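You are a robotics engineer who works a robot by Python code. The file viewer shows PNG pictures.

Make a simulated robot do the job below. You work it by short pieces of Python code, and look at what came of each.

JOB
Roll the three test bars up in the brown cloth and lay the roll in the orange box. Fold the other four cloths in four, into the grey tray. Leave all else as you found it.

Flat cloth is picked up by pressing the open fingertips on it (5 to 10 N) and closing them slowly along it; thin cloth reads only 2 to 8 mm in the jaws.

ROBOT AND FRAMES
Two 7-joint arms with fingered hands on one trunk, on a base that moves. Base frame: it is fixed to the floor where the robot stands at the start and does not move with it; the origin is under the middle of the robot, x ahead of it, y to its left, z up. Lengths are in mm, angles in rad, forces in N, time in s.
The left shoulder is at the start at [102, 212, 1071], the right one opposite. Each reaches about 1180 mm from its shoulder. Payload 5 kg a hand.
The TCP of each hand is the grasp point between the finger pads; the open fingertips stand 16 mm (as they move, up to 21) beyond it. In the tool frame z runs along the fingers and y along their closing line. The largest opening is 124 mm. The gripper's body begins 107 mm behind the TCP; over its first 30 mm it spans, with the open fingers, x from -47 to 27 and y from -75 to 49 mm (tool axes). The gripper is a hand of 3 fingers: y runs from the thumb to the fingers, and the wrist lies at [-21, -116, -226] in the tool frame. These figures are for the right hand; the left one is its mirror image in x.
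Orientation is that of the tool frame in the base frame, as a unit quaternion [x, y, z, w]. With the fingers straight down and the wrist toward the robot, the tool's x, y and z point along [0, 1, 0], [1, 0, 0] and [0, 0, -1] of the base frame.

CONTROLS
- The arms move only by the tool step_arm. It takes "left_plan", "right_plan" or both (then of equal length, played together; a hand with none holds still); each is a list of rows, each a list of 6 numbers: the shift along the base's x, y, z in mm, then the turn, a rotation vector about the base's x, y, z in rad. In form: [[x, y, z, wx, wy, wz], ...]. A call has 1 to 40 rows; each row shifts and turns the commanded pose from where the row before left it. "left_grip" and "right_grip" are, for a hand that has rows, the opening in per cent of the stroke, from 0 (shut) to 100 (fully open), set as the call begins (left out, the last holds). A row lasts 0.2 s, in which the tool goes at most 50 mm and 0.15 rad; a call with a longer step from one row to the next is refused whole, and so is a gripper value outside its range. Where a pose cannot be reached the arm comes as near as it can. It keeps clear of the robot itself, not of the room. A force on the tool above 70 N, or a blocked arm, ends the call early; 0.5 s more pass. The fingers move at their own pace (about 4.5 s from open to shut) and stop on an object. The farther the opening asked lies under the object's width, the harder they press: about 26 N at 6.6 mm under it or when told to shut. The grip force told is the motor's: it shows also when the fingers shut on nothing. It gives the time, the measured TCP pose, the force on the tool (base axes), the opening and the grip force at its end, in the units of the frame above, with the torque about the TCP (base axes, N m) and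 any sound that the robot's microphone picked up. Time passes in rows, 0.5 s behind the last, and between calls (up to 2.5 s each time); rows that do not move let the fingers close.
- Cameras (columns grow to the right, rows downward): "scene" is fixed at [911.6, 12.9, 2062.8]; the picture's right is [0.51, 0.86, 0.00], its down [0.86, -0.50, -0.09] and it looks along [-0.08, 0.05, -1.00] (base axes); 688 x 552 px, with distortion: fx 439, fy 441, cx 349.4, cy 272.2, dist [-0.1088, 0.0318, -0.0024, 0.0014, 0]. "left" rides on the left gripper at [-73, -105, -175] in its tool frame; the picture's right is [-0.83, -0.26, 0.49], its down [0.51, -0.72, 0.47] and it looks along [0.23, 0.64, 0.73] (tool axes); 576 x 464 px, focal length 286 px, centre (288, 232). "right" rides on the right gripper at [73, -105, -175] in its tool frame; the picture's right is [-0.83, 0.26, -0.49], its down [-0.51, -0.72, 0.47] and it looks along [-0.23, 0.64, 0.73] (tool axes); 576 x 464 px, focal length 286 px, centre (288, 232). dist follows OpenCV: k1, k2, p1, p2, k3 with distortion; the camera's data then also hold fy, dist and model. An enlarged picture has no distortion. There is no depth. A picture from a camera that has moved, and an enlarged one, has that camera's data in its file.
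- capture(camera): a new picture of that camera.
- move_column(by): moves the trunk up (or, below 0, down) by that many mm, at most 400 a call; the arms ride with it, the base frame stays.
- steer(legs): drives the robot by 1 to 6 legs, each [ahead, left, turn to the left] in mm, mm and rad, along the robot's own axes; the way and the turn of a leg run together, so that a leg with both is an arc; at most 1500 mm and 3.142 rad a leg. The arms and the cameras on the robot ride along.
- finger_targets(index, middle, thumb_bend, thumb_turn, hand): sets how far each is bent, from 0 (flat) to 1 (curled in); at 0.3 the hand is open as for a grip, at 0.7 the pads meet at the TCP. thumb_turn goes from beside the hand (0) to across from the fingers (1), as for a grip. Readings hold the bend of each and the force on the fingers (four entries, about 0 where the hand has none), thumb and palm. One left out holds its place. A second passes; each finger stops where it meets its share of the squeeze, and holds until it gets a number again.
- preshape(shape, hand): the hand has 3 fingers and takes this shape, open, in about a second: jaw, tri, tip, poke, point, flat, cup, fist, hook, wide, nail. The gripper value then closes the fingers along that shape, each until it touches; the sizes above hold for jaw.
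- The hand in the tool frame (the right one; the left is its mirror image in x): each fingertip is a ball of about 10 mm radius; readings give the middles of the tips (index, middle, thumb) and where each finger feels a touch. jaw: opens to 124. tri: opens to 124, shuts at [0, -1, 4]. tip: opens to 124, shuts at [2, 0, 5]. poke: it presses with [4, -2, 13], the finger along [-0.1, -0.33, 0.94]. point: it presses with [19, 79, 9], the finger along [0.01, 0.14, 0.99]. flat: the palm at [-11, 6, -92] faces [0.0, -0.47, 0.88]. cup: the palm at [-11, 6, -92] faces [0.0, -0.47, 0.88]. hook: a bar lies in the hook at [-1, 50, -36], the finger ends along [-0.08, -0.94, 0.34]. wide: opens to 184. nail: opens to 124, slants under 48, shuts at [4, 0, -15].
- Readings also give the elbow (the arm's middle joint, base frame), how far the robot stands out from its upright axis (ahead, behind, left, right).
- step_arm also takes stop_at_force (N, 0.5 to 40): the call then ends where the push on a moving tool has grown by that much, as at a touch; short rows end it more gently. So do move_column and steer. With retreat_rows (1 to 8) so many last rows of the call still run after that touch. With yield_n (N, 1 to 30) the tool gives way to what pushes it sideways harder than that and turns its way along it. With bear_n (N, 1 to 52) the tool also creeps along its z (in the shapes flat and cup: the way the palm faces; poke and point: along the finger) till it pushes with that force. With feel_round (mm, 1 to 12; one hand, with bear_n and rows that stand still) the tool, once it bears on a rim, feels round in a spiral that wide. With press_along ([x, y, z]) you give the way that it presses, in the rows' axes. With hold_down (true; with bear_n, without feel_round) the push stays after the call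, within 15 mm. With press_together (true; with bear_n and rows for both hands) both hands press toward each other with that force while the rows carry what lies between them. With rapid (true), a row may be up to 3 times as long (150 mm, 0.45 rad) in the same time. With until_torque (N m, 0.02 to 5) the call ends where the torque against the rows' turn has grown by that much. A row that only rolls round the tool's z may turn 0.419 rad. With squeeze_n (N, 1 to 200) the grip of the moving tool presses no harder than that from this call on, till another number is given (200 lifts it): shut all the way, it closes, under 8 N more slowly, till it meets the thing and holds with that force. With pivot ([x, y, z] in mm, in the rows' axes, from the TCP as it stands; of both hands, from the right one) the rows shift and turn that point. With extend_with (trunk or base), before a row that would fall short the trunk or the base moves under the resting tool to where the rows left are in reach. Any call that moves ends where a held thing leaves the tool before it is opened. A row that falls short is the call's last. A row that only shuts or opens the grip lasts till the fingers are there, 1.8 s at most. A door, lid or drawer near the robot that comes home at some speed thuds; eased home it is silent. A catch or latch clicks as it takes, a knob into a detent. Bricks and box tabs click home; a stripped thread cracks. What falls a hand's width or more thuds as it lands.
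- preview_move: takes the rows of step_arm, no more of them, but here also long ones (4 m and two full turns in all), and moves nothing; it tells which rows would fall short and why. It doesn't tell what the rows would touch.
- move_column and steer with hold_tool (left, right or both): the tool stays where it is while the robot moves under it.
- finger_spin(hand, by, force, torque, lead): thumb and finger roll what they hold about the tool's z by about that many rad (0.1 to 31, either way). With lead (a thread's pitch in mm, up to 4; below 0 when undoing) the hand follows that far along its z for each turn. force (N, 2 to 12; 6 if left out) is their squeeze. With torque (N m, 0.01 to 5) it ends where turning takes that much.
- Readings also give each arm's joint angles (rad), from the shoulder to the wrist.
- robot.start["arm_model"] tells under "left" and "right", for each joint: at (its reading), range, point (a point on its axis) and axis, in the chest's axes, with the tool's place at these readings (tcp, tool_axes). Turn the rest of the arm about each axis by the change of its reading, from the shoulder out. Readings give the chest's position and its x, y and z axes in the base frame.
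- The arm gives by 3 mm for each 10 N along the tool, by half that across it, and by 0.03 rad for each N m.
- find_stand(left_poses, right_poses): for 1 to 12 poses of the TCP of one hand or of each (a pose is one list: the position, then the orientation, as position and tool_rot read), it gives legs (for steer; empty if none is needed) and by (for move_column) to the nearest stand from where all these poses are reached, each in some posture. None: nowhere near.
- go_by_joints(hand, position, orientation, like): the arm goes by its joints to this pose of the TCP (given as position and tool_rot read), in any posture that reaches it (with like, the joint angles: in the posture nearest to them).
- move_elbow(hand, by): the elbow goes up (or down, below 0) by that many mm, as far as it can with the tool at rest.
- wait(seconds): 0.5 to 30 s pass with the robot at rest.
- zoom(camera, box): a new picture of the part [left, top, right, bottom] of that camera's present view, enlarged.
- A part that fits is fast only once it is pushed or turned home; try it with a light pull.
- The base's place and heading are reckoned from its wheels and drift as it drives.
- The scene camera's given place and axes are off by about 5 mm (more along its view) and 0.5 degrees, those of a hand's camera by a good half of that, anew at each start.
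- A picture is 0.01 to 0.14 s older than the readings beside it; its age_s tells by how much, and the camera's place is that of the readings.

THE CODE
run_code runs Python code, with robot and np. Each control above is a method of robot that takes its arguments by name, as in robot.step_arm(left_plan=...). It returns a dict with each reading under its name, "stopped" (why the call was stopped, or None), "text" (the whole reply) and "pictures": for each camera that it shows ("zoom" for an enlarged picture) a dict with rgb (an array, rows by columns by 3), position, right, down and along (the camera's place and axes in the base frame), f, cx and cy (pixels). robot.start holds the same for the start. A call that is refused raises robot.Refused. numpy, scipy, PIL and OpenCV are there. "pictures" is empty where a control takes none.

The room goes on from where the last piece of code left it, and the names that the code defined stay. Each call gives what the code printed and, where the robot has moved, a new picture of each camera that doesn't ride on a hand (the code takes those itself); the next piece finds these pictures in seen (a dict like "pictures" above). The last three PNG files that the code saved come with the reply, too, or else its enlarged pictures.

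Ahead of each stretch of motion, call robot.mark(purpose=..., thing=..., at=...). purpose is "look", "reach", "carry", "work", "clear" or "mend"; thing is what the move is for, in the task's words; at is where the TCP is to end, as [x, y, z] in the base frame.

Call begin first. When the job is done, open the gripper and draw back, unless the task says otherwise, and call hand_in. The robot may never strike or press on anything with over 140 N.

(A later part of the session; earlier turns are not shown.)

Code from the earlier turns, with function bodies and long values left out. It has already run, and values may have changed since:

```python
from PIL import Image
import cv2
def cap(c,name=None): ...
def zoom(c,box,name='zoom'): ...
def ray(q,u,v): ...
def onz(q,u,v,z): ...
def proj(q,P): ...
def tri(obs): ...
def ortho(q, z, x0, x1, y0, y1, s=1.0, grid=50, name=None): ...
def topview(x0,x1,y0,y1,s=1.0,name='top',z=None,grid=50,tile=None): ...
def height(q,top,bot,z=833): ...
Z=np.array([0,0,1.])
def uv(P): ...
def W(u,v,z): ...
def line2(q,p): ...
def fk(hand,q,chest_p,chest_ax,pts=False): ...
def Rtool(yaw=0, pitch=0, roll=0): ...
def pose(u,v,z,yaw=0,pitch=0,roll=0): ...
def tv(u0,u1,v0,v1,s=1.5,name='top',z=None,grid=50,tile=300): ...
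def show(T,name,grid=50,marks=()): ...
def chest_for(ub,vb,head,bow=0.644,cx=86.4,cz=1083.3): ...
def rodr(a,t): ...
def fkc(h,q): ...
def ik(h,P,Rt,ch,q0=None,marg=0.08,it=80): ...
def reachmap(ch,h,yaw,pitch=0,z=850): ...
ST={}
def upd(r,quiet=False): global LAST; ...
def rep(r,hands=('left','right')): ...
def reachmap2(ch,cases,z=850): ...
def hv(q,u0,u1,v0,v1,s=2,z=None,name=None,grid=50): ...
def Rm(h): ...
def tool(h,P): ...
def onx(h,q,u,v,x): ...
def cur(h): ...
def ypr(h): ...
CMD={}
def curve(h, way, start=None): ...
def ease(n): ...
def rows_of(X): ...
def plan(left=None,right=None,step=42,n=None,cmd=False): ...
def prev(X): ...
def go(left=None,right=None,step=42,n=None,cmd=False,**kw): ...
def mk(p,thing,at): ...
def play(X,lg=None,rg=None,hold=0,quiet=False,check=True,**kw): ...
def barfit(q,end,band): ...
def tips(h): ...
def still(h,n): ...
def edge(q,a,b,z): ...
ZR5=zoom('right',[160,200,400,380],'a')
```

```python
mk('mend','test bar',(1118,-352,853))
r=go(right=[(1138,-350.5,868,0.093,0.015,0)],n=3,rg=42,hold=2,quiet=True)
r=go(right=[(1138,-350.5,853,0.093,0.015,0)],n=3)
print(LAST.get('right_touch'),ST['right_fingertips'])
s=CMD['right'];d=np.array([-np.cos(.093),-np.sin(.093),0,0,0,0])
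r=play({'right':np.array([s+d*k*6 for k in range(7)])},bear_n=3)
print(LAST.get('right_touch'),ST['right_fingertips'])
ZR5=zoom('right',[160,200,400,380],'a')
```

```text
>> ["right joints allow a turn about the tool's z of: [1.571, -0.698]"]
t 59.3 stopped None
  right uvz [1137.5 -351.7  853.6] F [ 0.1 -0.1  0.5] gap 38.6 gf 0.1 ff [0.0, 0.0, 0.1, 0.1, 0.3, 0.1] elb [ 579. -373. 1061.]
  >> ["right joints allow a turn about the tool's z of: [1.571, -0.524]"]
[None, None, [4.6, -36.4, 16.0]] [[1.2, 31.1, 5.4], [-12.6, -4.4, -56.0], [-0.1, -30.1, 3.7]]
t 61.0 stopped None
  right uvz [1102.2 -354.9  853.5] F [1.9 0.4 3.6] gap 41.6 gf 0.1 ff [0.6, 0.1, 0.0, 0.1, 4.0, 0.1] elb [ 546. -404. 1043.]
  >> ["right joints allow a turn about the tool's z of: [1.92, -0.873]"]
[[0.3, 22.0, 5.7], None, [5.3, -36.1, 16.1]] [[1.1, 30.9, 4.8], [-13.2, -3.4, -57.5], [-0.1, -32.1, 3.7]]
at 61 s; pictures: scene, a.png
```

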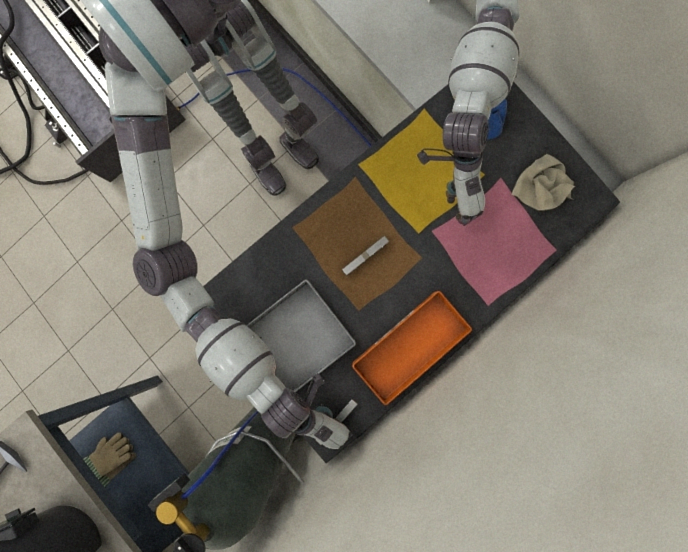

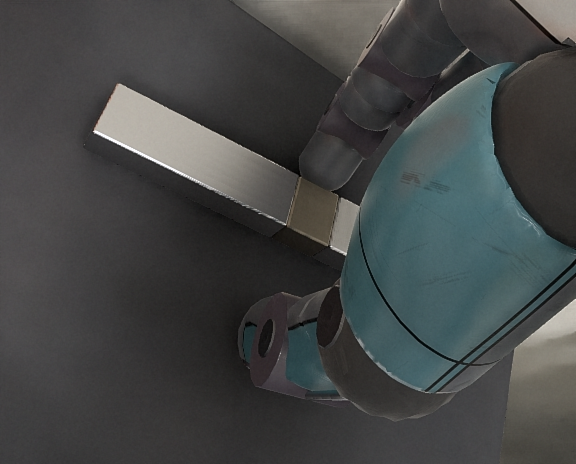

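```python
barfit(ZR5,[(118,83),(94,131)],[(301,175),(339,196),(330,247),(286,224)])
B=uv(np.mean([onz(ZR5,*p,847) for p in [(301,175),(339,196),(330,247),(286,224)]],0));print(B)
r=go(right=[(B[0]-1,B[1]-0.3,855,0.085,0.015,0)],n=2,rg=34,quiet=True)
r=play({'right':still('right',3)},bear_n=7)
print(LAST.get('right_touch'),ST['right_fingertips'])
r=play({'right':still('right',7)},rg=0,bear_n=7,squeeze_n=12)
print(LAST.get('right_touch'),ST['right_fingertips'],ypr('right'),uv(tips('right'))[:,2]-836.8)
```

```text
840 mid [1120.061 -356.001  840.   ] half 77.0 w 19.6 yaw 0.152
843 mid [1117.975 -354.959  843.   ] half 75.8 w 19.2 yaw 0.152
846 mid [1115.888 -353.918  846.   ] half 74.6 w 18.9 yaw 0.152
[1115.192 -353.571  847.   ]
  >> ["right joints allow a turn about the tool's z of: [1.745, -0.698]"]
t 62.9 stopped None
  right uvz [1113.7 -353.8  853.9] F [-0.5 -0.8  7.3] gap 33.8 gf 0.1 ff [0.1, 0.0, 0.0, 0.0, 7.5, 0.0] elb [ 555. -395. 1047.]
  >> ["right joints allow a turn about the tool's z of: [1.745, -0.873]"]
[None, None, [4.9, -33.0, 17.5]] [[1.2, 26.2, 5.0], [-12.5, -4.6, -56.9], [-1.2, -29.0, 3.5]]
t 65.7 stopped None
  right uvz [1113.1 -353.9  852.9] F [-1.9 -1.9  8. ] gap 19.2 gf 11.9 ff [9.2, 0.0, 0.0, 0.1, 17.9, 0.1] elb [ 555. -395. 1046.]
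  >> ["right joints allow a turn about the tool's z of: [1.745, -0.698]"]
[[2.2, 10.1, 5.4], None, [1.6, -16.2, 10.5]] [[2.5, 16.9, 4.1], [-11.7, -3.4, -70.7], [-0.1, -18.4, 3.2]] [ 0.085  0.017 -0.002] [12.28  86.758 12.591]
at 66 s; pictures: scene
```

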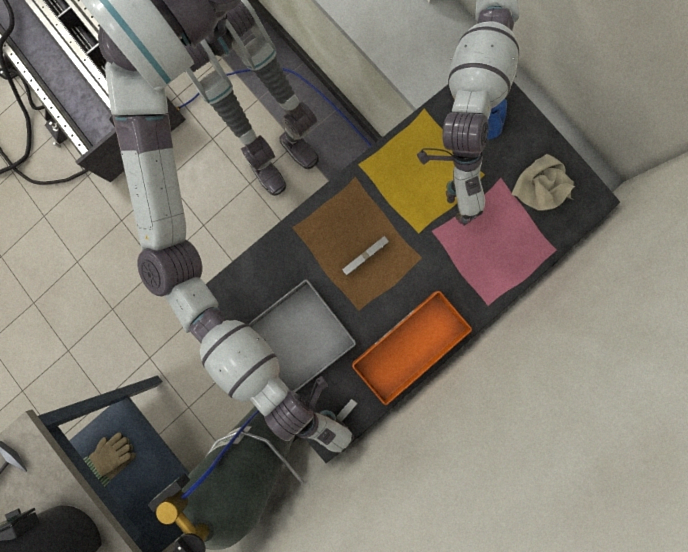

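```python
mk('carry','test bar',(1113,-354,872))
r=go(right=[(1113,-354,877,0.085,0.017,0)],n=5,hold=1)
print(LAST.get('right_touch'),ST['right_fingertips'],ST['right_torque'])
ZR5=zoom('right',[160,200,400,380],'a')
```

```text
t 67.1 stopped None
  right uvz [1114.3 -353.7  872.3] F [ 0.1 -0.3 -2.9] gap 18.6 gf 11.9 ff [9.3, 0.0, 0.1, 0.0, 9.2, 0.0] elb [ 556. -398. 1052.]
  >> ["right joints allow a turn about the tool's z of: [1.92, -0.873]"]
[[2.2, 10.1, 5.7], None, [0.7, -10.5, 5.7]] [[2.5, 16.9, 4.1], [-11.7, -3.4, -70.7], [-0.1, -18.4, 3.2]] [0.07, 0.02, 0.03]
at 67 s; pictures: scene, a.png
```

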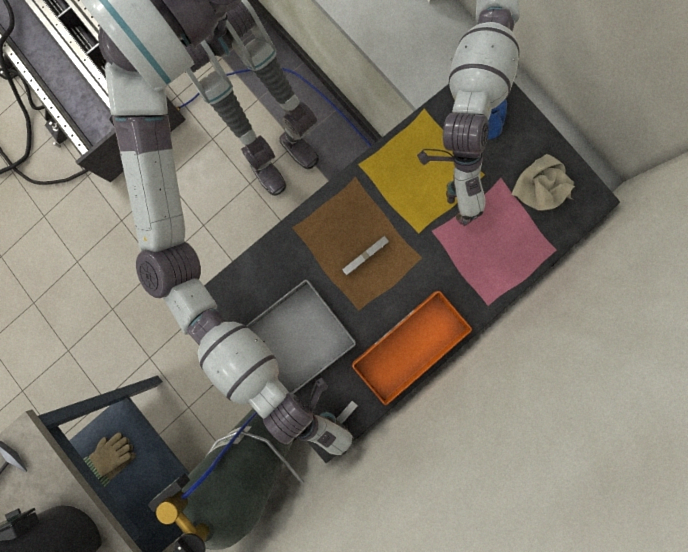

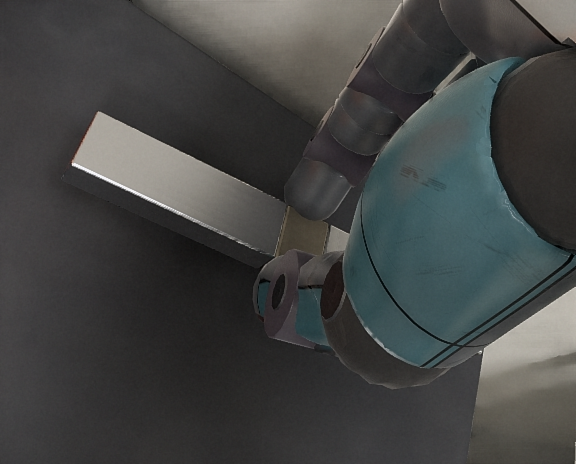

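```python
mk('carry','test bar',(816,-2,892))
r=go(right=[(1100,-348,905,0.07,0.02,0),(1050,-305,924,0.05,0.02,0),(890,-110,924,-0.02,0.02,0),(822,-10,902,-0.036,0.02,0),(816,-2,892,-0.036,0.02,0)],step=38)
ZR5=zoom('right',[160,200,400,380],'a');ZL5=zoom('left',[500,150,576,250],'b')
```

```text
t 70.5 stopped None
  right uvz [815.8  -2.6 892.2] F [ 0.  -0.5 -2.7] gap 18.6 gf 12.2 ff [9.2, 0.0, 0.1, 0.0, 9.1, 0.0] elb [ 482. -367.  940.]
  >> ["right joints allow a turn about the tool's z of: [0.524, -4.189]"]
at 70 s; pictures: scene, a.png, b.png
```

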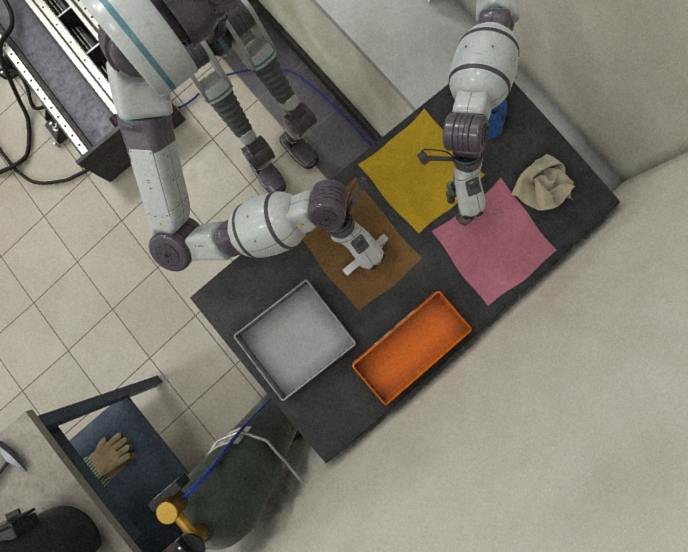

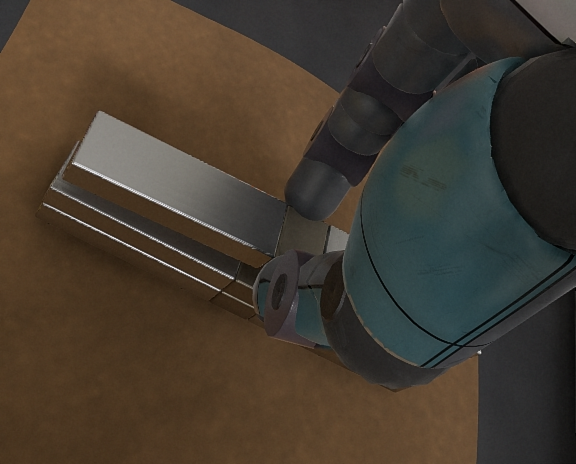

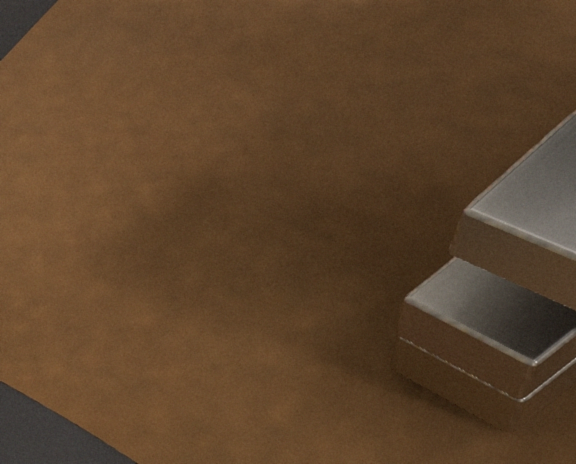

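```python
print('low',edge(ZR5,(51,186),(235,280),857.4),uv(onz(ZR5,51,186,857.4)))
for z in (883,885,887): print('held',edge(ZR5,(72,162),(482,353),z),uv(onz(ZR5,99,110,z))-uv(onz(ZR5,72,162,z)))
```

```text
low (array([808.833,  40.266, 857.4  ]), np.float64(67.1), np.float64(-0.026)) [809.704  73.817 857.4  ]
held (array([808.802,  -2.707, 883.   ]), np.float64(149.8), np.float64(0.027)) [19.437  0.601  0.   ]
held (array([807.725,  -1.866, 885.   ]), np.float64(148.1), np.float64(0.027)) [19.225  0.595  0.   ]
held (array([806.648,  -1.024, 887.   ]), np.float64(146.5), np.float64(0.027)) [19.012  0.588  0.   ]
at 70 s; pictures: none, as the robot has not moved
```

```python
mk('carry','test bar',(814.3,-1.3,876))
r=go(right=[(814.3,-1.3,885,-0.083,0.02,0),(814.3,-1.3,876,-0.083,0.02,0)],n=3)
if ST['right_ft_force'][2]>-1.5:
    mk('clear','test bar',(870,-100,930))
    r=play({'right':still('right',2)},rg=34,quiet=True)
    r=go(right=[(815,-3,905,-0.06,0.02,0),(845,-60,930,0.15,0,0),(880,-100,930,0.3,0,0)],step=36)
ZL5=zoom('left',[500,150,576,250],'b');cap('right')
```

```text
t 71.4 stopped None
  right uvz [814.9  -0.7 877.9] F [ 1.7 -0.2  2.7] gap 18.6 gf 12.0 ff [11.2, 0.1, 0.0, 0.0, 9.4, 0.0] elb [ 477. -360.  931.]
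  >> ["right joints allow a turn about the tool's z of: [0.524, -4.363]"]
  >> ["right joints allow a turn about the tool's z of: [0.524, -4.363]"]
t 75.5 stopped None
  right uvz [ 878.  -100.1  928.4] F [-0.1  0.1  0. ] gap 33.8 gf 0.0 ff [0.0, 0.1, 0.0, 0.1, 0.1, 0.0] elb [ 474. -438.  998.]
  >> ["right joints allow a turn about the tool's z of: [1.047, -3.491]"]
at 75 s; pictures: scene, b.png, right.png
```

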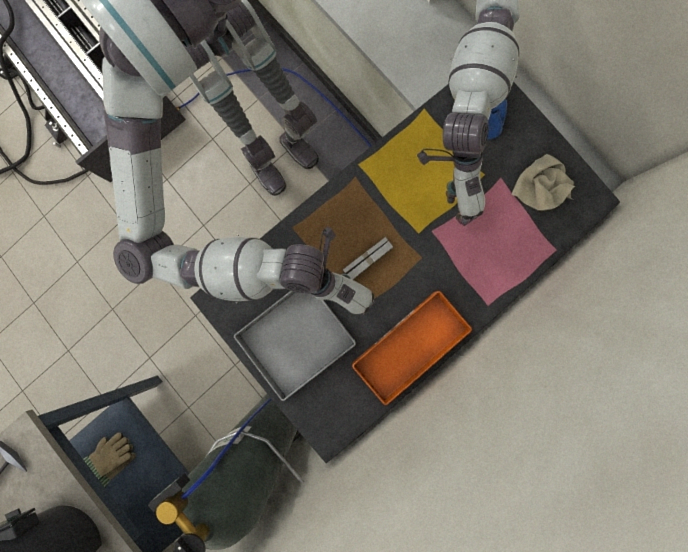

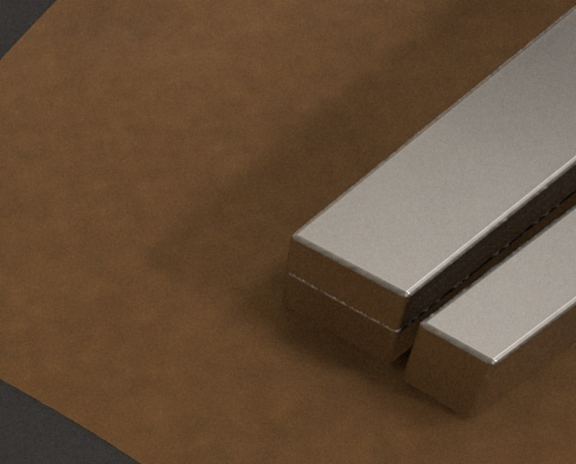

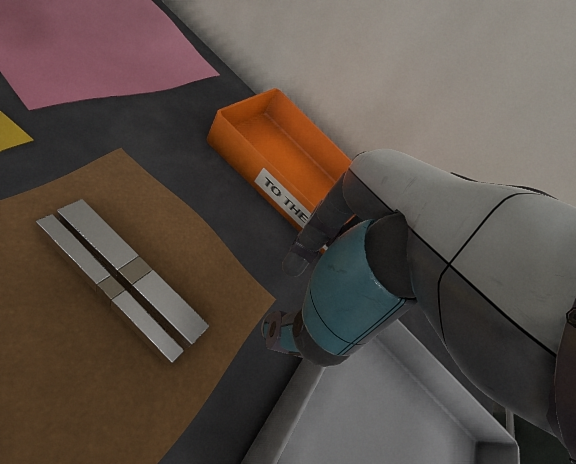

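```python
ZR5=zoom('right',[0,130,300,400],'a')
T=tv(590,950,-140,140,2.5,'b',z=857)
R6=cap('right',None)
print([uv(onz(R6,*p,857)) for p in [(56,211),(82,199),(209,326),(191,344),(37,222),(49,215),(183,351),(172,363)]])
print([uv(onz(R6,*p,838)) for p in [(121,148),(276,299),(200,222)]])
```

```text
[array([827.111,  73.716, 857.   ]), array([847.707,  73.573, 857.   ]), array([844.353, -76.39 , 857.   ]), array([824.566, -75.311, 857.   ]), array([812.435,  72.214, 857.   ]), array([821.577,  73.185, 857.   ]), array([816.97 , -74.344, 857.   ]), array([805.935, -74.295, 857.   ])]
[array([920.653, 116.542, 838.   ]), array([ 920.145, -111.934,  838.   ]), array([923.014,   4.063, 838.   ])]
at 75 s; pictures: a.png, b.png, right.png
```

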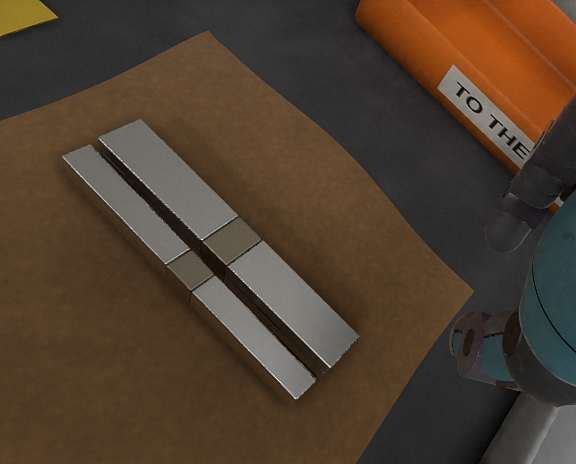

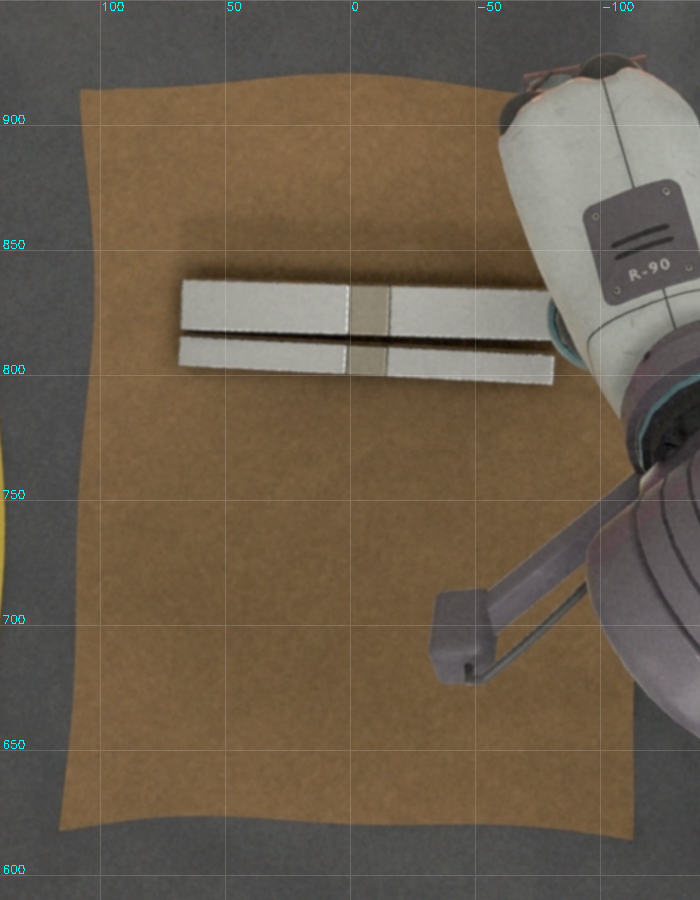

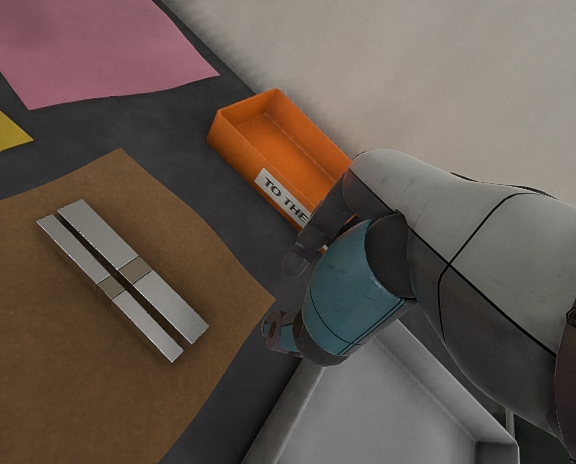

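```python
_play=play
def play(X,lg=None,rg=None,hold=0,quiet=False,check=True,**kw):
    a={h+'_plan':rows_of(x)+[[0]*6]*hold for h,x in X.items()}
    if check:
        t=robot.preview_move(**a)['text']
        if not t.startswith('every row is in reach'): print('PREVIEW',t);raise RuntimeError('preview')
    if lg is not None:a['left_grip']=float(min(100,lg/1.24))
    if rg is not None:a['right_grip']=float(min(100,rg/1.24))
    r=robot.step_arm(**a,**kw);upd(r,True)
    for h,x in X.items(): CMD[h]=x[-1].copy()
    if not quiet: rep(r,list(X))
    extra=[l for l in r['text'].split('\n') if not any(l.startswith(k) for k in('left_','right_','time','trunk','robot x','stands','chest','left joints','right joints'))]
    if extra: print('  >>',extra)
    return r
mk('reach','brown cloth',(887,-88,866))
upd(robot.preshape(shape='jaw',hand='left'),True);upd(robot.preshape(shape='jaw',hand='right'),True)
r=go(left=[(886,120,915,-0.25,0,0),(888,85,880,-0.25,0,0)],right=[(885,-92,915,0.25,0,0),(887,-88,880,0.25,0,0)],n=14,lg=34,rg=34,hold=1)
print(ST['left_fingertips'],ST['right_fingertips'])
ZL5=zoom('left',[180,160,480,400],'a');ZR5=zoom('right',[100,160,400,400],'b')
```

```text
t 80.6 stopped None
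  left uvz [887.9  85.1 880. ] F [-0.3 -0.1  0. ] gap 34.6 gf 0.0 ff [0.0, 0.0, 0.0, 0.0, 0.0, 0.0] elb [ 592.  535. 1088.]
  right uvz [887.2 -88.5 878.9] F [-0.  -0.2 -0.1] gap 34.8 gf 0.1 ff [0.0, 0.0, 0.1, 0.1, 0.0, 0.1] elb [ 467. -423.  976.]
[[-7.8, 26.6, 5.6], [14.7, 26.7, 3.8], [0.2, -27.6, 3.3]] [[7.4, 26.6, 5.5], [-15.5, 26.9, 5.1], [-0.3, -27.3, 3.9]]
at 81 s; pictures: scene, a.png, b.png
```

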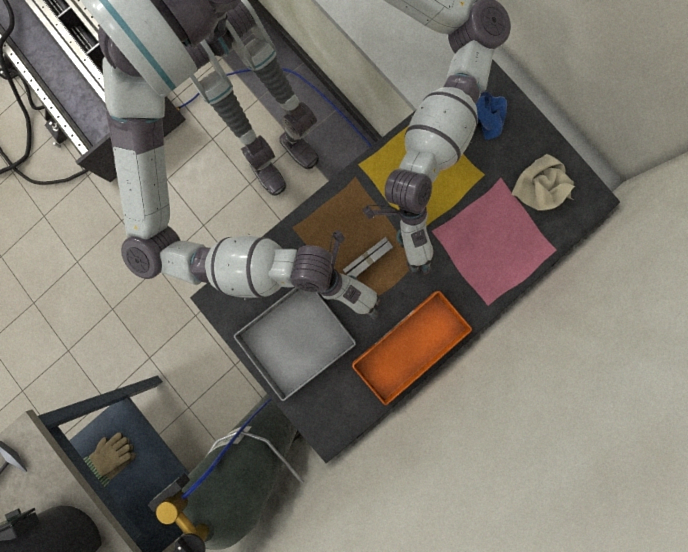

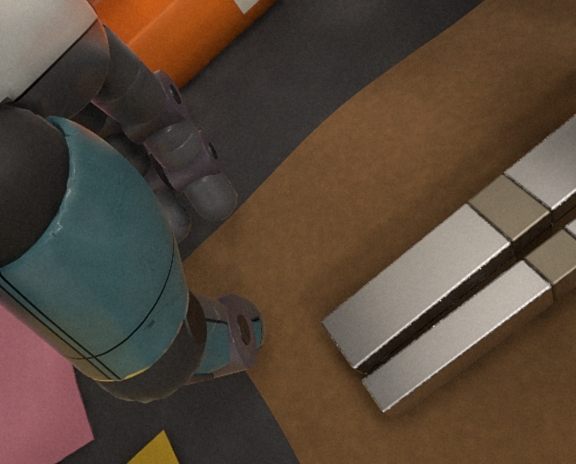

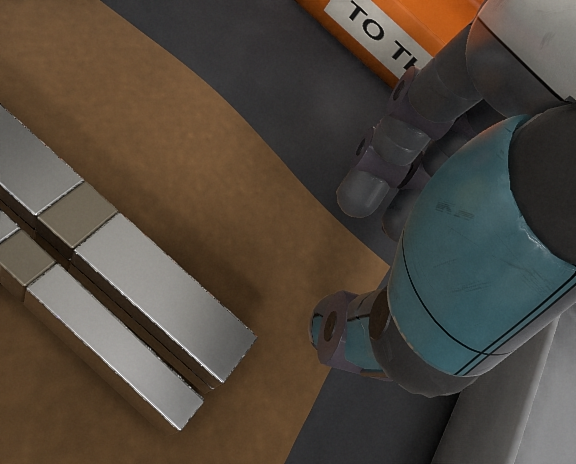

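```python
ZTAB={'left':839.6,'right':836.8}
def nails(h):
    t=np.array(ST[h+'_fingertips']);n=t+np.array([[0,1.5,11.5],[0,1.5,11.5],[0,-5,13]])
    return np.array([np.array(ST[h+'_position'])+Rm(h)@x for x in n])
def draw(q,P,name,col=(255,0,0)):
    im=q['rgb'].copy()
    for p in proj(q,P): cv2.circle(im,(int(round(p[0])),int(round(p[1]))),4,col,1)
    Image.fromarray(im).save(name+'.png')
for h,q,nm in(('left',ZL5,'a'),('right',ZR5,'b')):
    N=nails(h);N[:,2]=ZTAB[h]+1;print(uv(N));draw(q,N,nm)
print([uv(onz(ZL5,*p,840.6)) for p in [(184,260),(240,203),(330,116),(247,370)]])
print([uv(onz(ZR5,*p,837.8)) for p in [(392,266),(330,213),(200,80),(330,370)]])
```

```text
[[913.182  70.587 840.6  ]
 [918.818  92.375 840.6  ]
 [856.317  93.271 840.6  ]]
[[912.518 -74.177 837.8  ]
 [918.625 -96.251 837.8  ]
 [856.054 -96.965 837.8  ]]
[array([918.738, 104.61 , 840.6  ]), array([921.908,  66.511, 840.6  ]), array([924.969,   7.12 , 840.6  ]), array([858.176, 105.535, 840.6  ])]
[array([ 920.647, -112.217,  837.8  ]), array([919.506, -72.362, 837.8  ]), array([926.567,  16.384, 837.8  ]), array([ 861.262, -111.851,  837.8  ])]
at 81 s; pictures: a.png, b.png
```

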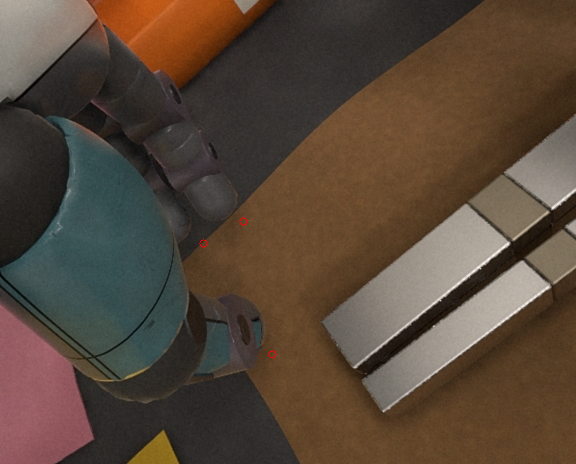

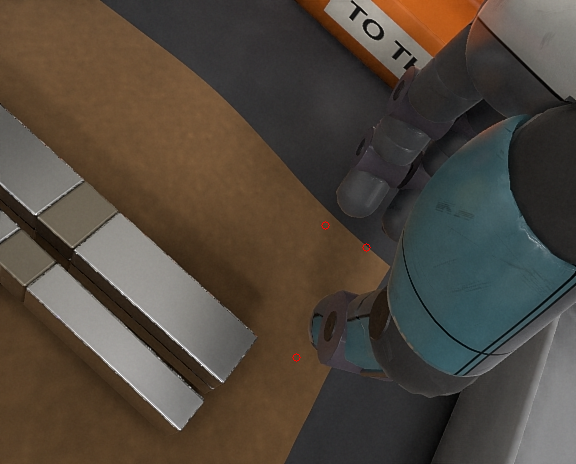

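```python
def slide(h,d,n,tail=0):
    s=CMD[h];dd=np.r_[d,np.zeros(6-len(d))]
    return np.array([s+dd*min(k,n)/n for k in range(n+1+tail)])
def touch():
    for h in('left','right'): print('  ',h,'touch',LAST.get(h+'_touch'),'tips',ST[h+'_fingertips'])
mk('reach','brown cloth',(887,-88,854))
r=go(left=[(888,83,857,-0.25,0,0)],right=[(887,-88,854.3,0.25,0,0)],n=3)
r=play({h:still(h,3) for h in('left','right')},bear_n=7);touch()
mk('work','brown cloth',(877,-90,854))
r=play({'left':slide('left',[-10,2,0],5,3),'right':slide('right',[-10,-2,0],5,3)},lg=0,rg=0,bear_n=7,squeeze_n=20);touch()
ZL5=zoom('left',[180,160,480,400],'a');ZR5=zoom('right',[100,160,400,400],'b')
```

```text
t 81.5 stopped None
  left uvz [887.4  83.3 857.2] F [-0.5 -0.1 -0.1] gap 34.6 gf 0.1 ff [0.0, 0.0, 0.0, 0.0, 0.1, 0.1] elb [ 588.  530. 1076.]
  right uvz [886.9 -88.1 855.1] F [ 0.  -0.3  0.2] gap 34.8 gf 0.2 ff [0.1, 0.0, 0.0, 0.1, 0.1, 0.0] elb [ 459. -421.  967.]
t 82.6 stopped None
  left uvz [887.3  83.  855.3] F [0.1 0.5 9.5] gap 35.1 gf 0.1 ff [0.9, 0.0, 0.0, 0.0, 5.8, 0.0] elb [ 587.  531. 1073.]
  right uvz [886.3 -87.7 853.2] F [-0.1 -0.9  8.7] gap 35.1 gf 0.2 ff [0.0, 0.0, 0.1, 0.1, 6.5, 0.0] elb [ 458. -420.  967.]
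   left touch [[-13.8, 27.2, 15.8], None, [-5.0, -32.5, 16.1]] tips [[-9.1, 25.7, 4.9], [14.7, 26.7, 3.8], [0.2, -27.6, 3.3]]
   right touch [None, None, [4.8, -31.7, 16.0]] tips [[7.4, 26.6, 5.5], [-15.5, 26.9, 5.1], [0.9, -27.9, 2.5]]
t 84.7 stopped None
  left uvz [876.3  84.4 855.5] F [-1.4 -0.5  5. ] gap 0.0 gf 20.0 ff [0.1, 0.0, 0.1, 0.0, 0.0, 0.1] elb [ 584.  534. 1072.]
  right uvz [875.  -89.  854.6] F [-2.9 -0.1  8.3] gap 0.0 gf 10.7 ff [0.1, 0.0, 0.1, 0.1, 10.0, 0.0] elb [ 452. -424.  966.]
   left touch None tips [[-9.9, 2.4, 5.1], [14.3, 0.3, 4.5], [1.3, -7.6, 4.1]]
   right touch [None, None, [3.3, -14.2, 15.3]] tips [[9.1, 2.4, 4.8], [-14.7, 1.9, 4.9], [-1.7, -11.5, 4.5]]
at 85 s; pictures: scene, a.png, b.png
```

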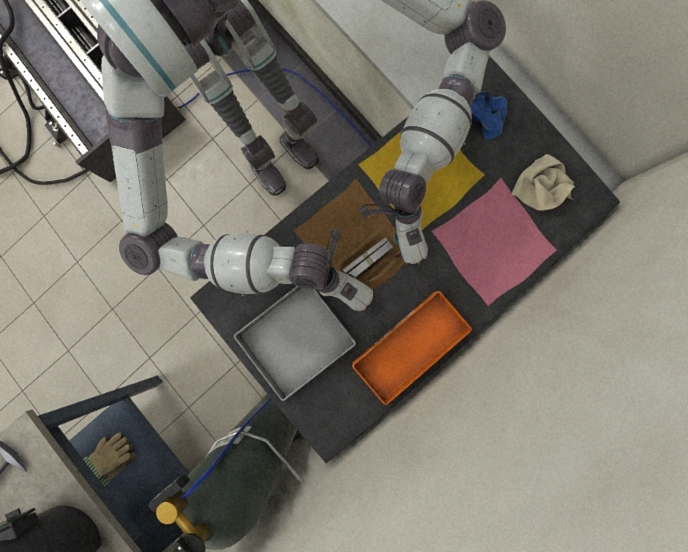

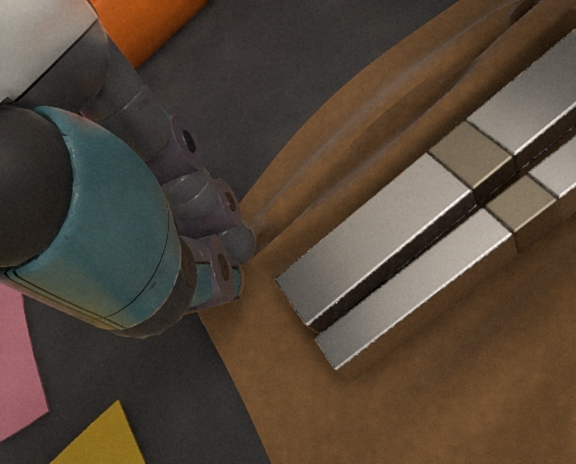

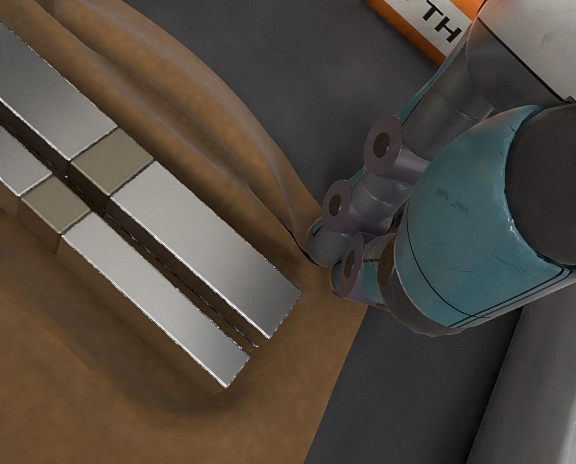

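```python
mk('work','brown cloth',(868,-90,880))
r=go(left=[(870,85,884,-0.25,0,0)],right=[(869,-89,882,0.25,0,0)],n=4);touch()
ZL5=zoom('left',[180,160,480,400],'a');ZR5=zoom('right',[100,160,400,400],'b')
```

```text
t 86.9 stopped None
  left uvz [872.4  85.  881.4] F [-0.1 -0.2 -0.7] gap 0.0 gf 20.3 ff [0.1, 0.0, 0.0, 0.0, 0.1, 0.0] elb [ 585.  539. 1081.]
  right uvz [871.2 -89.1 877.9] F [ 0.1 -0.1 -0.1] gap 0.0 gf 6.2 ff [0.0, 0.0, 0.0, 0.0, 0.0, 0.1] elb [ 456. -429.  973.]
   left touch None tips [[-5.8, 4.6, 4.9], [15.6, 1.3, 3.9], [2.4, -7.1, 4.2]]
   right touch None tips [[10.1, 5.3, 5.5], [-16.2, 4.2, 4.0], [-2.4, -4.9, 3.2]]
at 88 s; pictures: scene, a.png, b.png
```

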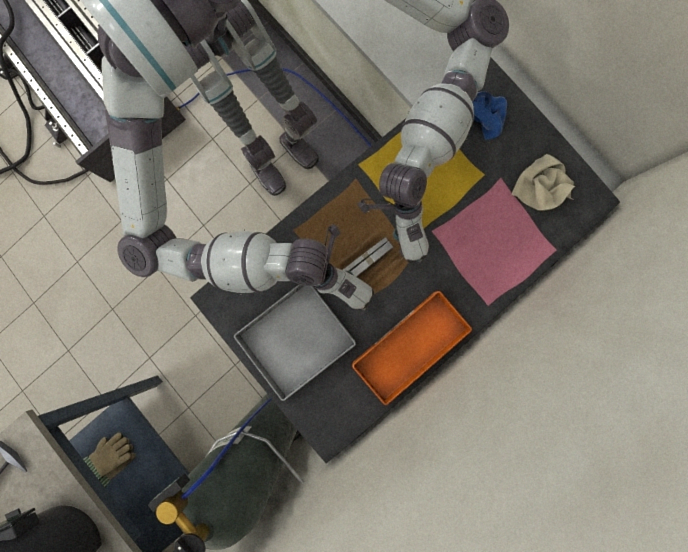

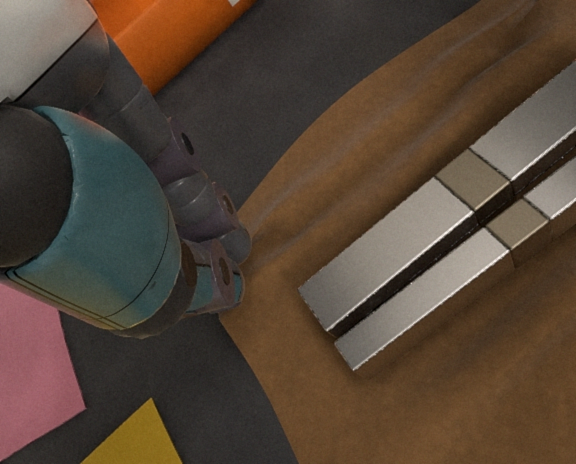

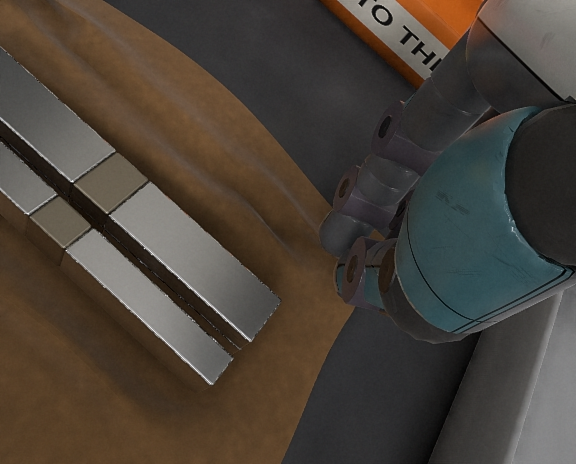

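```python
Lf=cap('left',None);Rf=cap('right',None)
pl=proj(Lf,ST['right_position'])[0];pr=proj(Rf,ST['left_position'])[0];print(pl,pr)
a=zoom('left',[max(0,min(576-150,pl[0]-75)),max(0,pl[1]-50),min(576,max(150,pl[0]+75)),pl[1]+70],'a')
b=zoom('right',[max(0,pr[0]-75),max(0,pr[1]-50),max(150,pr[0]+75),pr[1]+70],'b')
c=zoom('scene',[320,215,440,320],'c')
```

```text
[470.84  131.355] [108.885 124.469]
at 91 s; pictures: a.png, b.png, c.png
```

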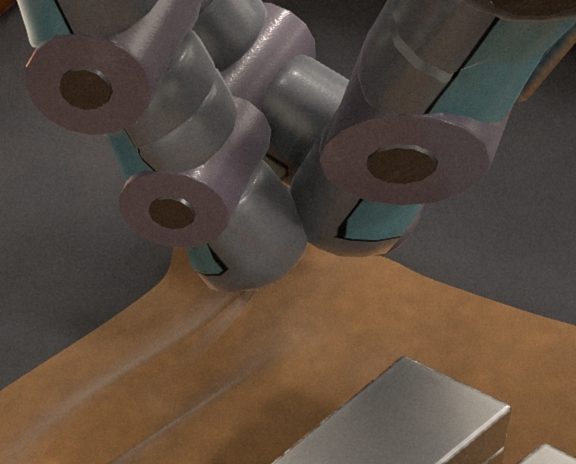

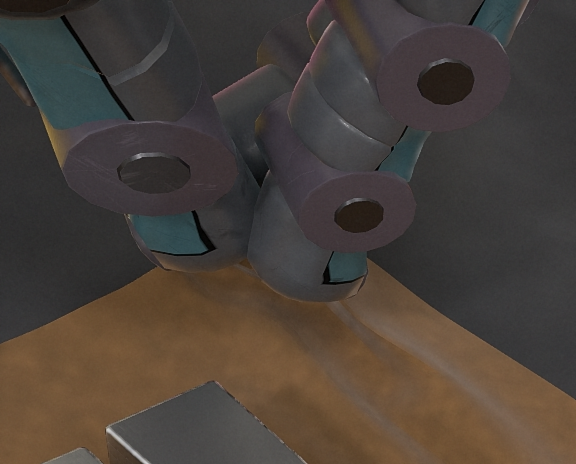

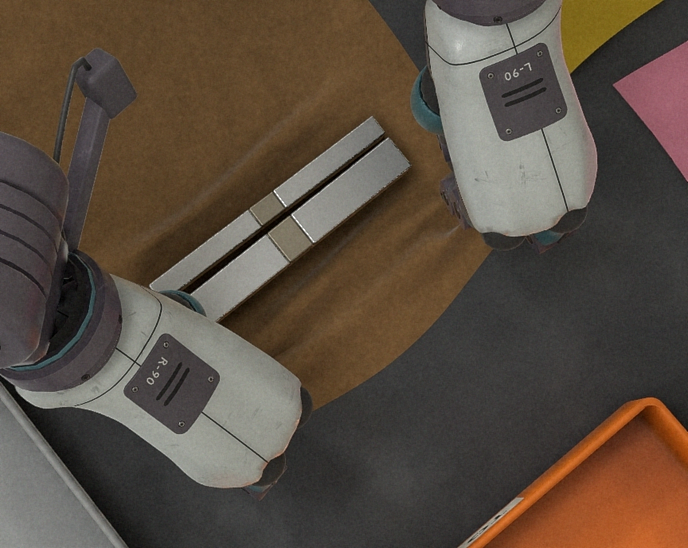

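```python
def cross(w=150,h=120,dz=15):
    Lf=cap('left',None);Rf=cap('right',None);out=[]
    for c,q,o in(('left',Lf,'right'),('right',Rf,'left')):
        p=proj(q,np.array(ST[o+'_position'])-Z*dz)[0]
        x0=int(np.clip(p[0]-w/2,0,576-w));y0=int(np.clip(p[1]-h/2,0,464-h))
        out.append(zoom(c,[x0,y0,x0+w,y0+h],None))
    Image.fromarray(np.hstack([o['rgb'] for o in out])).save('cross.png');return out
def both():
    Lf=cap('left',None);Rf=cap('right',None);Image.fromarray(np.hstack([Lf['rgb'],Rf['rgb']])).save('both.png');return Lf,Rf
def cap(c,name=''):
    r=robot.capture(camera=c); q=r['pictures'][c]
    if name is not None: Image.fromarray(q['rgb']).save((name or c)+'.png')
    return q
mk('work','brown cloth',(835,-88,892))
r=go(left=[(858,85,894,-0.25,0,0),(836,85,895,-0.25,0,0)],right=[(857,-89,891,0.25,0,0),(835,-89,892,0.25,0,0)],n=5,hold=2)
both();cross(240,190);c=zoom('scene',[310,205,430,310],'c')
```

```text
t 93.0 stopped None
  left uvz [835.5  85.4 894.1] F [-0.  -0.2 -0.2] gap 0.0 gf 3.0 ff [0.1, 0.0, 0.1, 0.0, 0.1, 0.0] elb [ 581.  550. 1084.]
  right uvz [834.6 -89.7 892. ] F [ 0.  -0.5  0. ] gap 0.0 gf 3.0 ff [0.1, 0.1, 0.0, 0.1, 0.0, 0.0] elb [ 440. -444.  974.]
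at 94 s; pictures: scene, both.png, cross.png, c.png
```

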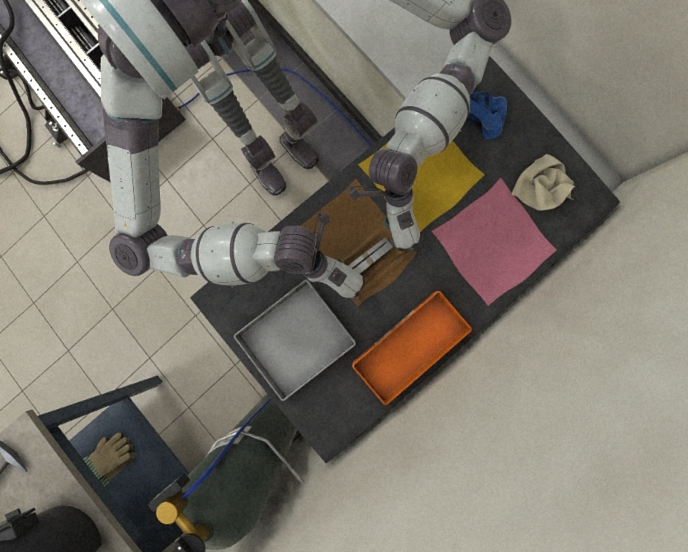

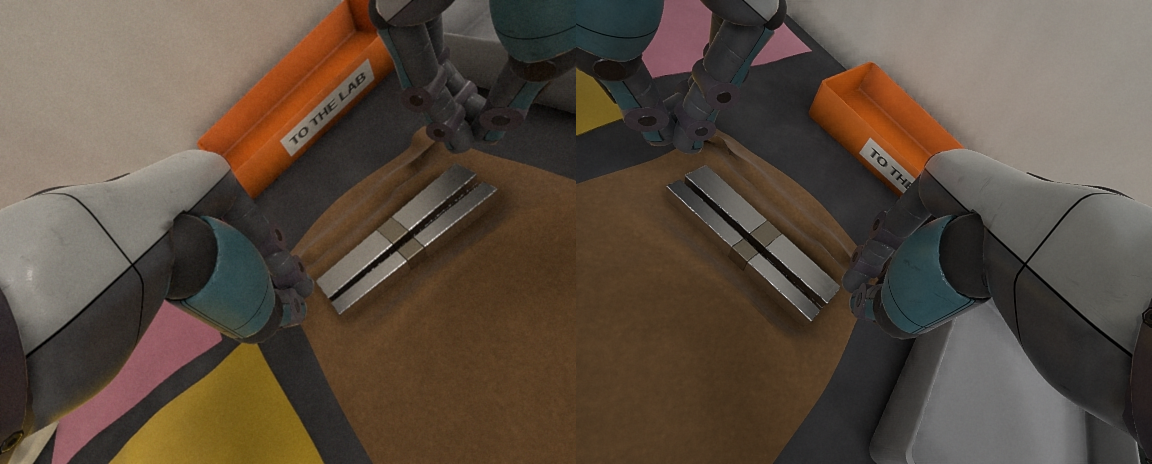

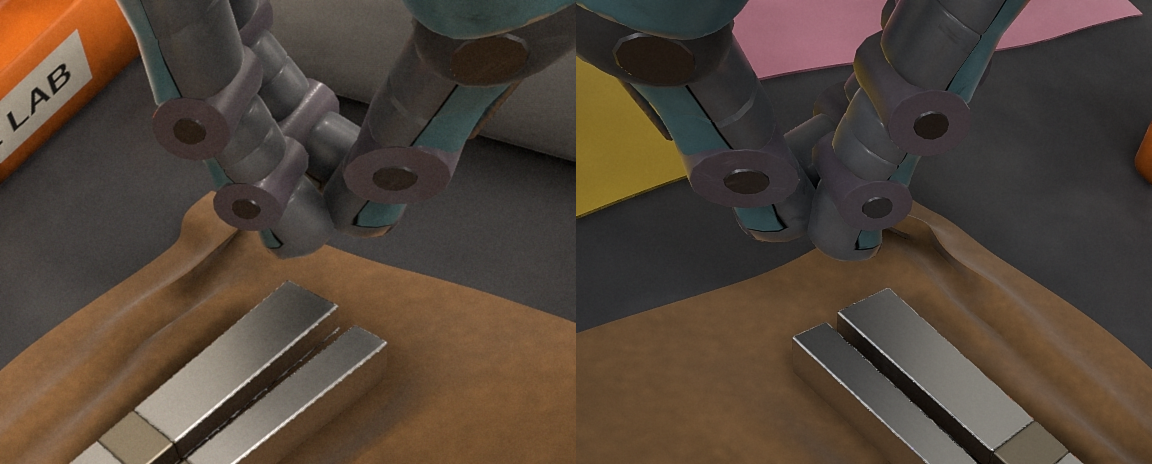

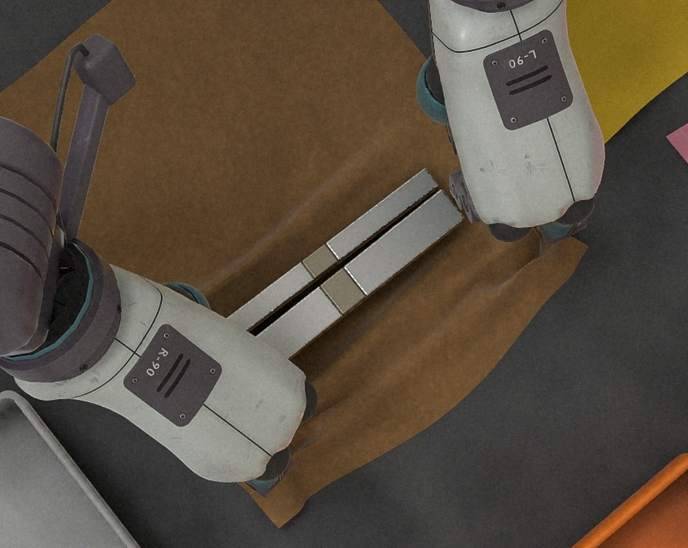

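```python
a=zoom('left',[290,100,510,290],'a');b=zoom('right',[70,100,290,290],'b')
T=tv(760,950,-150,150,3.5,'c',z=840,grid=25)
```

```text
at 94 s; pictures: a.png, b.png, c.png
```

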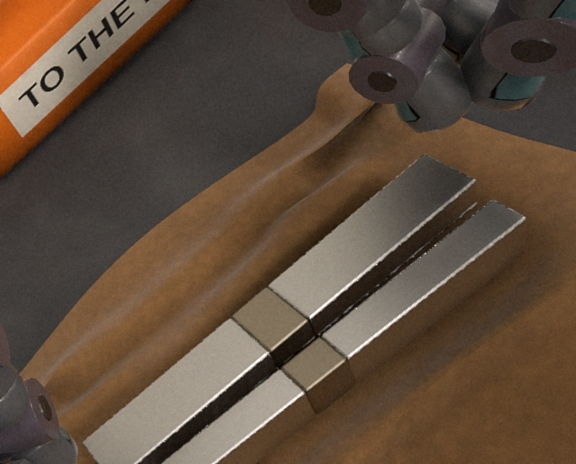

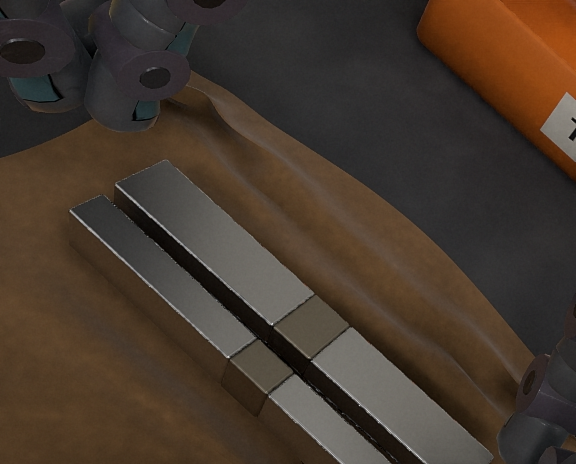

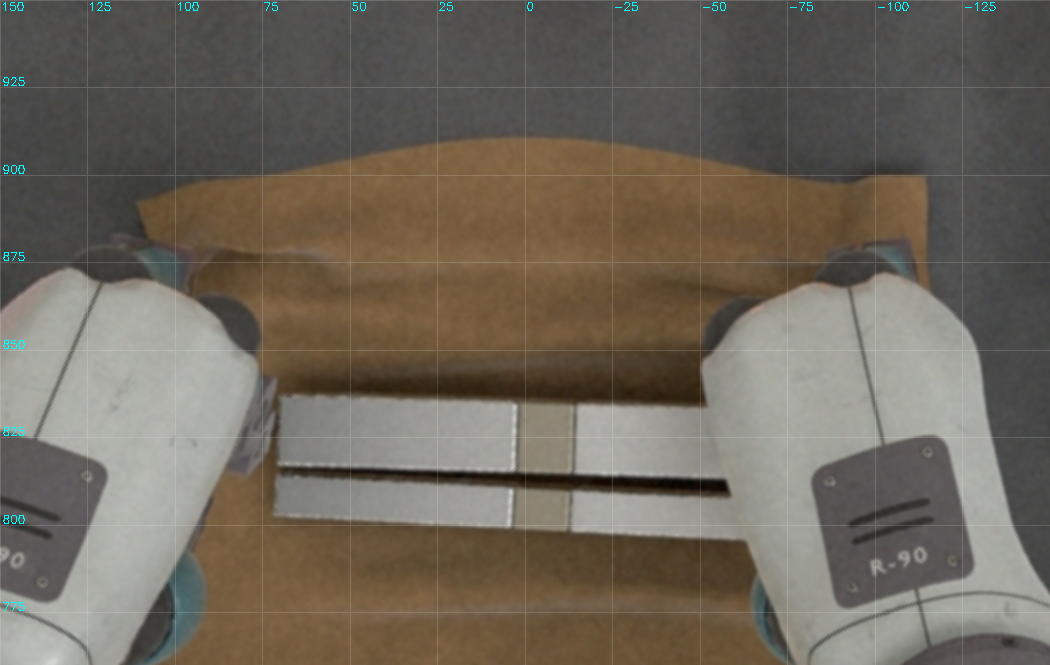

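```python
mk('mend','brown cloth',(873,-92,854))
r=go(left=[(862,86,888,-0.25,-0.03,0),(872,86,872,-0.25,-0.03,0)],right=[(864,-91,886,0.25,-0.03,0),(874,-91,870,0.25,-0.03,0)],n=6,lg=38,rg=38,hold=2)
ZL5=zoom('left',[180,160,480,400],None);ZR5=zoom('right',[100,160,400,400],None)
for h,q,nm in(('left',ZL5,'a'),('right',ZR5,'b')):
    N=nails(h);N[:,2]=ZTAB[h]+1;print(uv(N));draw(q,N,nm)
cross(150,120);
```

```text
t 95.8 stopped None
  left uvz [871.4  85.6 872.9] F [-0.2 -0.1 -0.2] gap 39.4 gf 0.0 ff [0.0, 0.1, 0.0, 0.0, 0.0, 0.0] elb [ 586.  536. 1077.]
  right uvz [873.9 -90.4 869.9] F [-0.1 -0.3 -0.1] gap 38.1 gf 0.1 ff [0.1, 0.0, 0.0, 0.0, 0.0, 0.0] elb [ 461. -424.  970.]
[[897.581  69.983 840.6  ]
 [903.22   93.208 840.6  ]
 [837.191  94.372 840.6  ]]
[[ 900.443  -74.743  837.8  ]
 [ 906.879  -98.797  837.8  ]
 [ 839.931 -100.372  837.8  ]]
at 96 s; pictures: scene, a.png, b.png, cross.png
```

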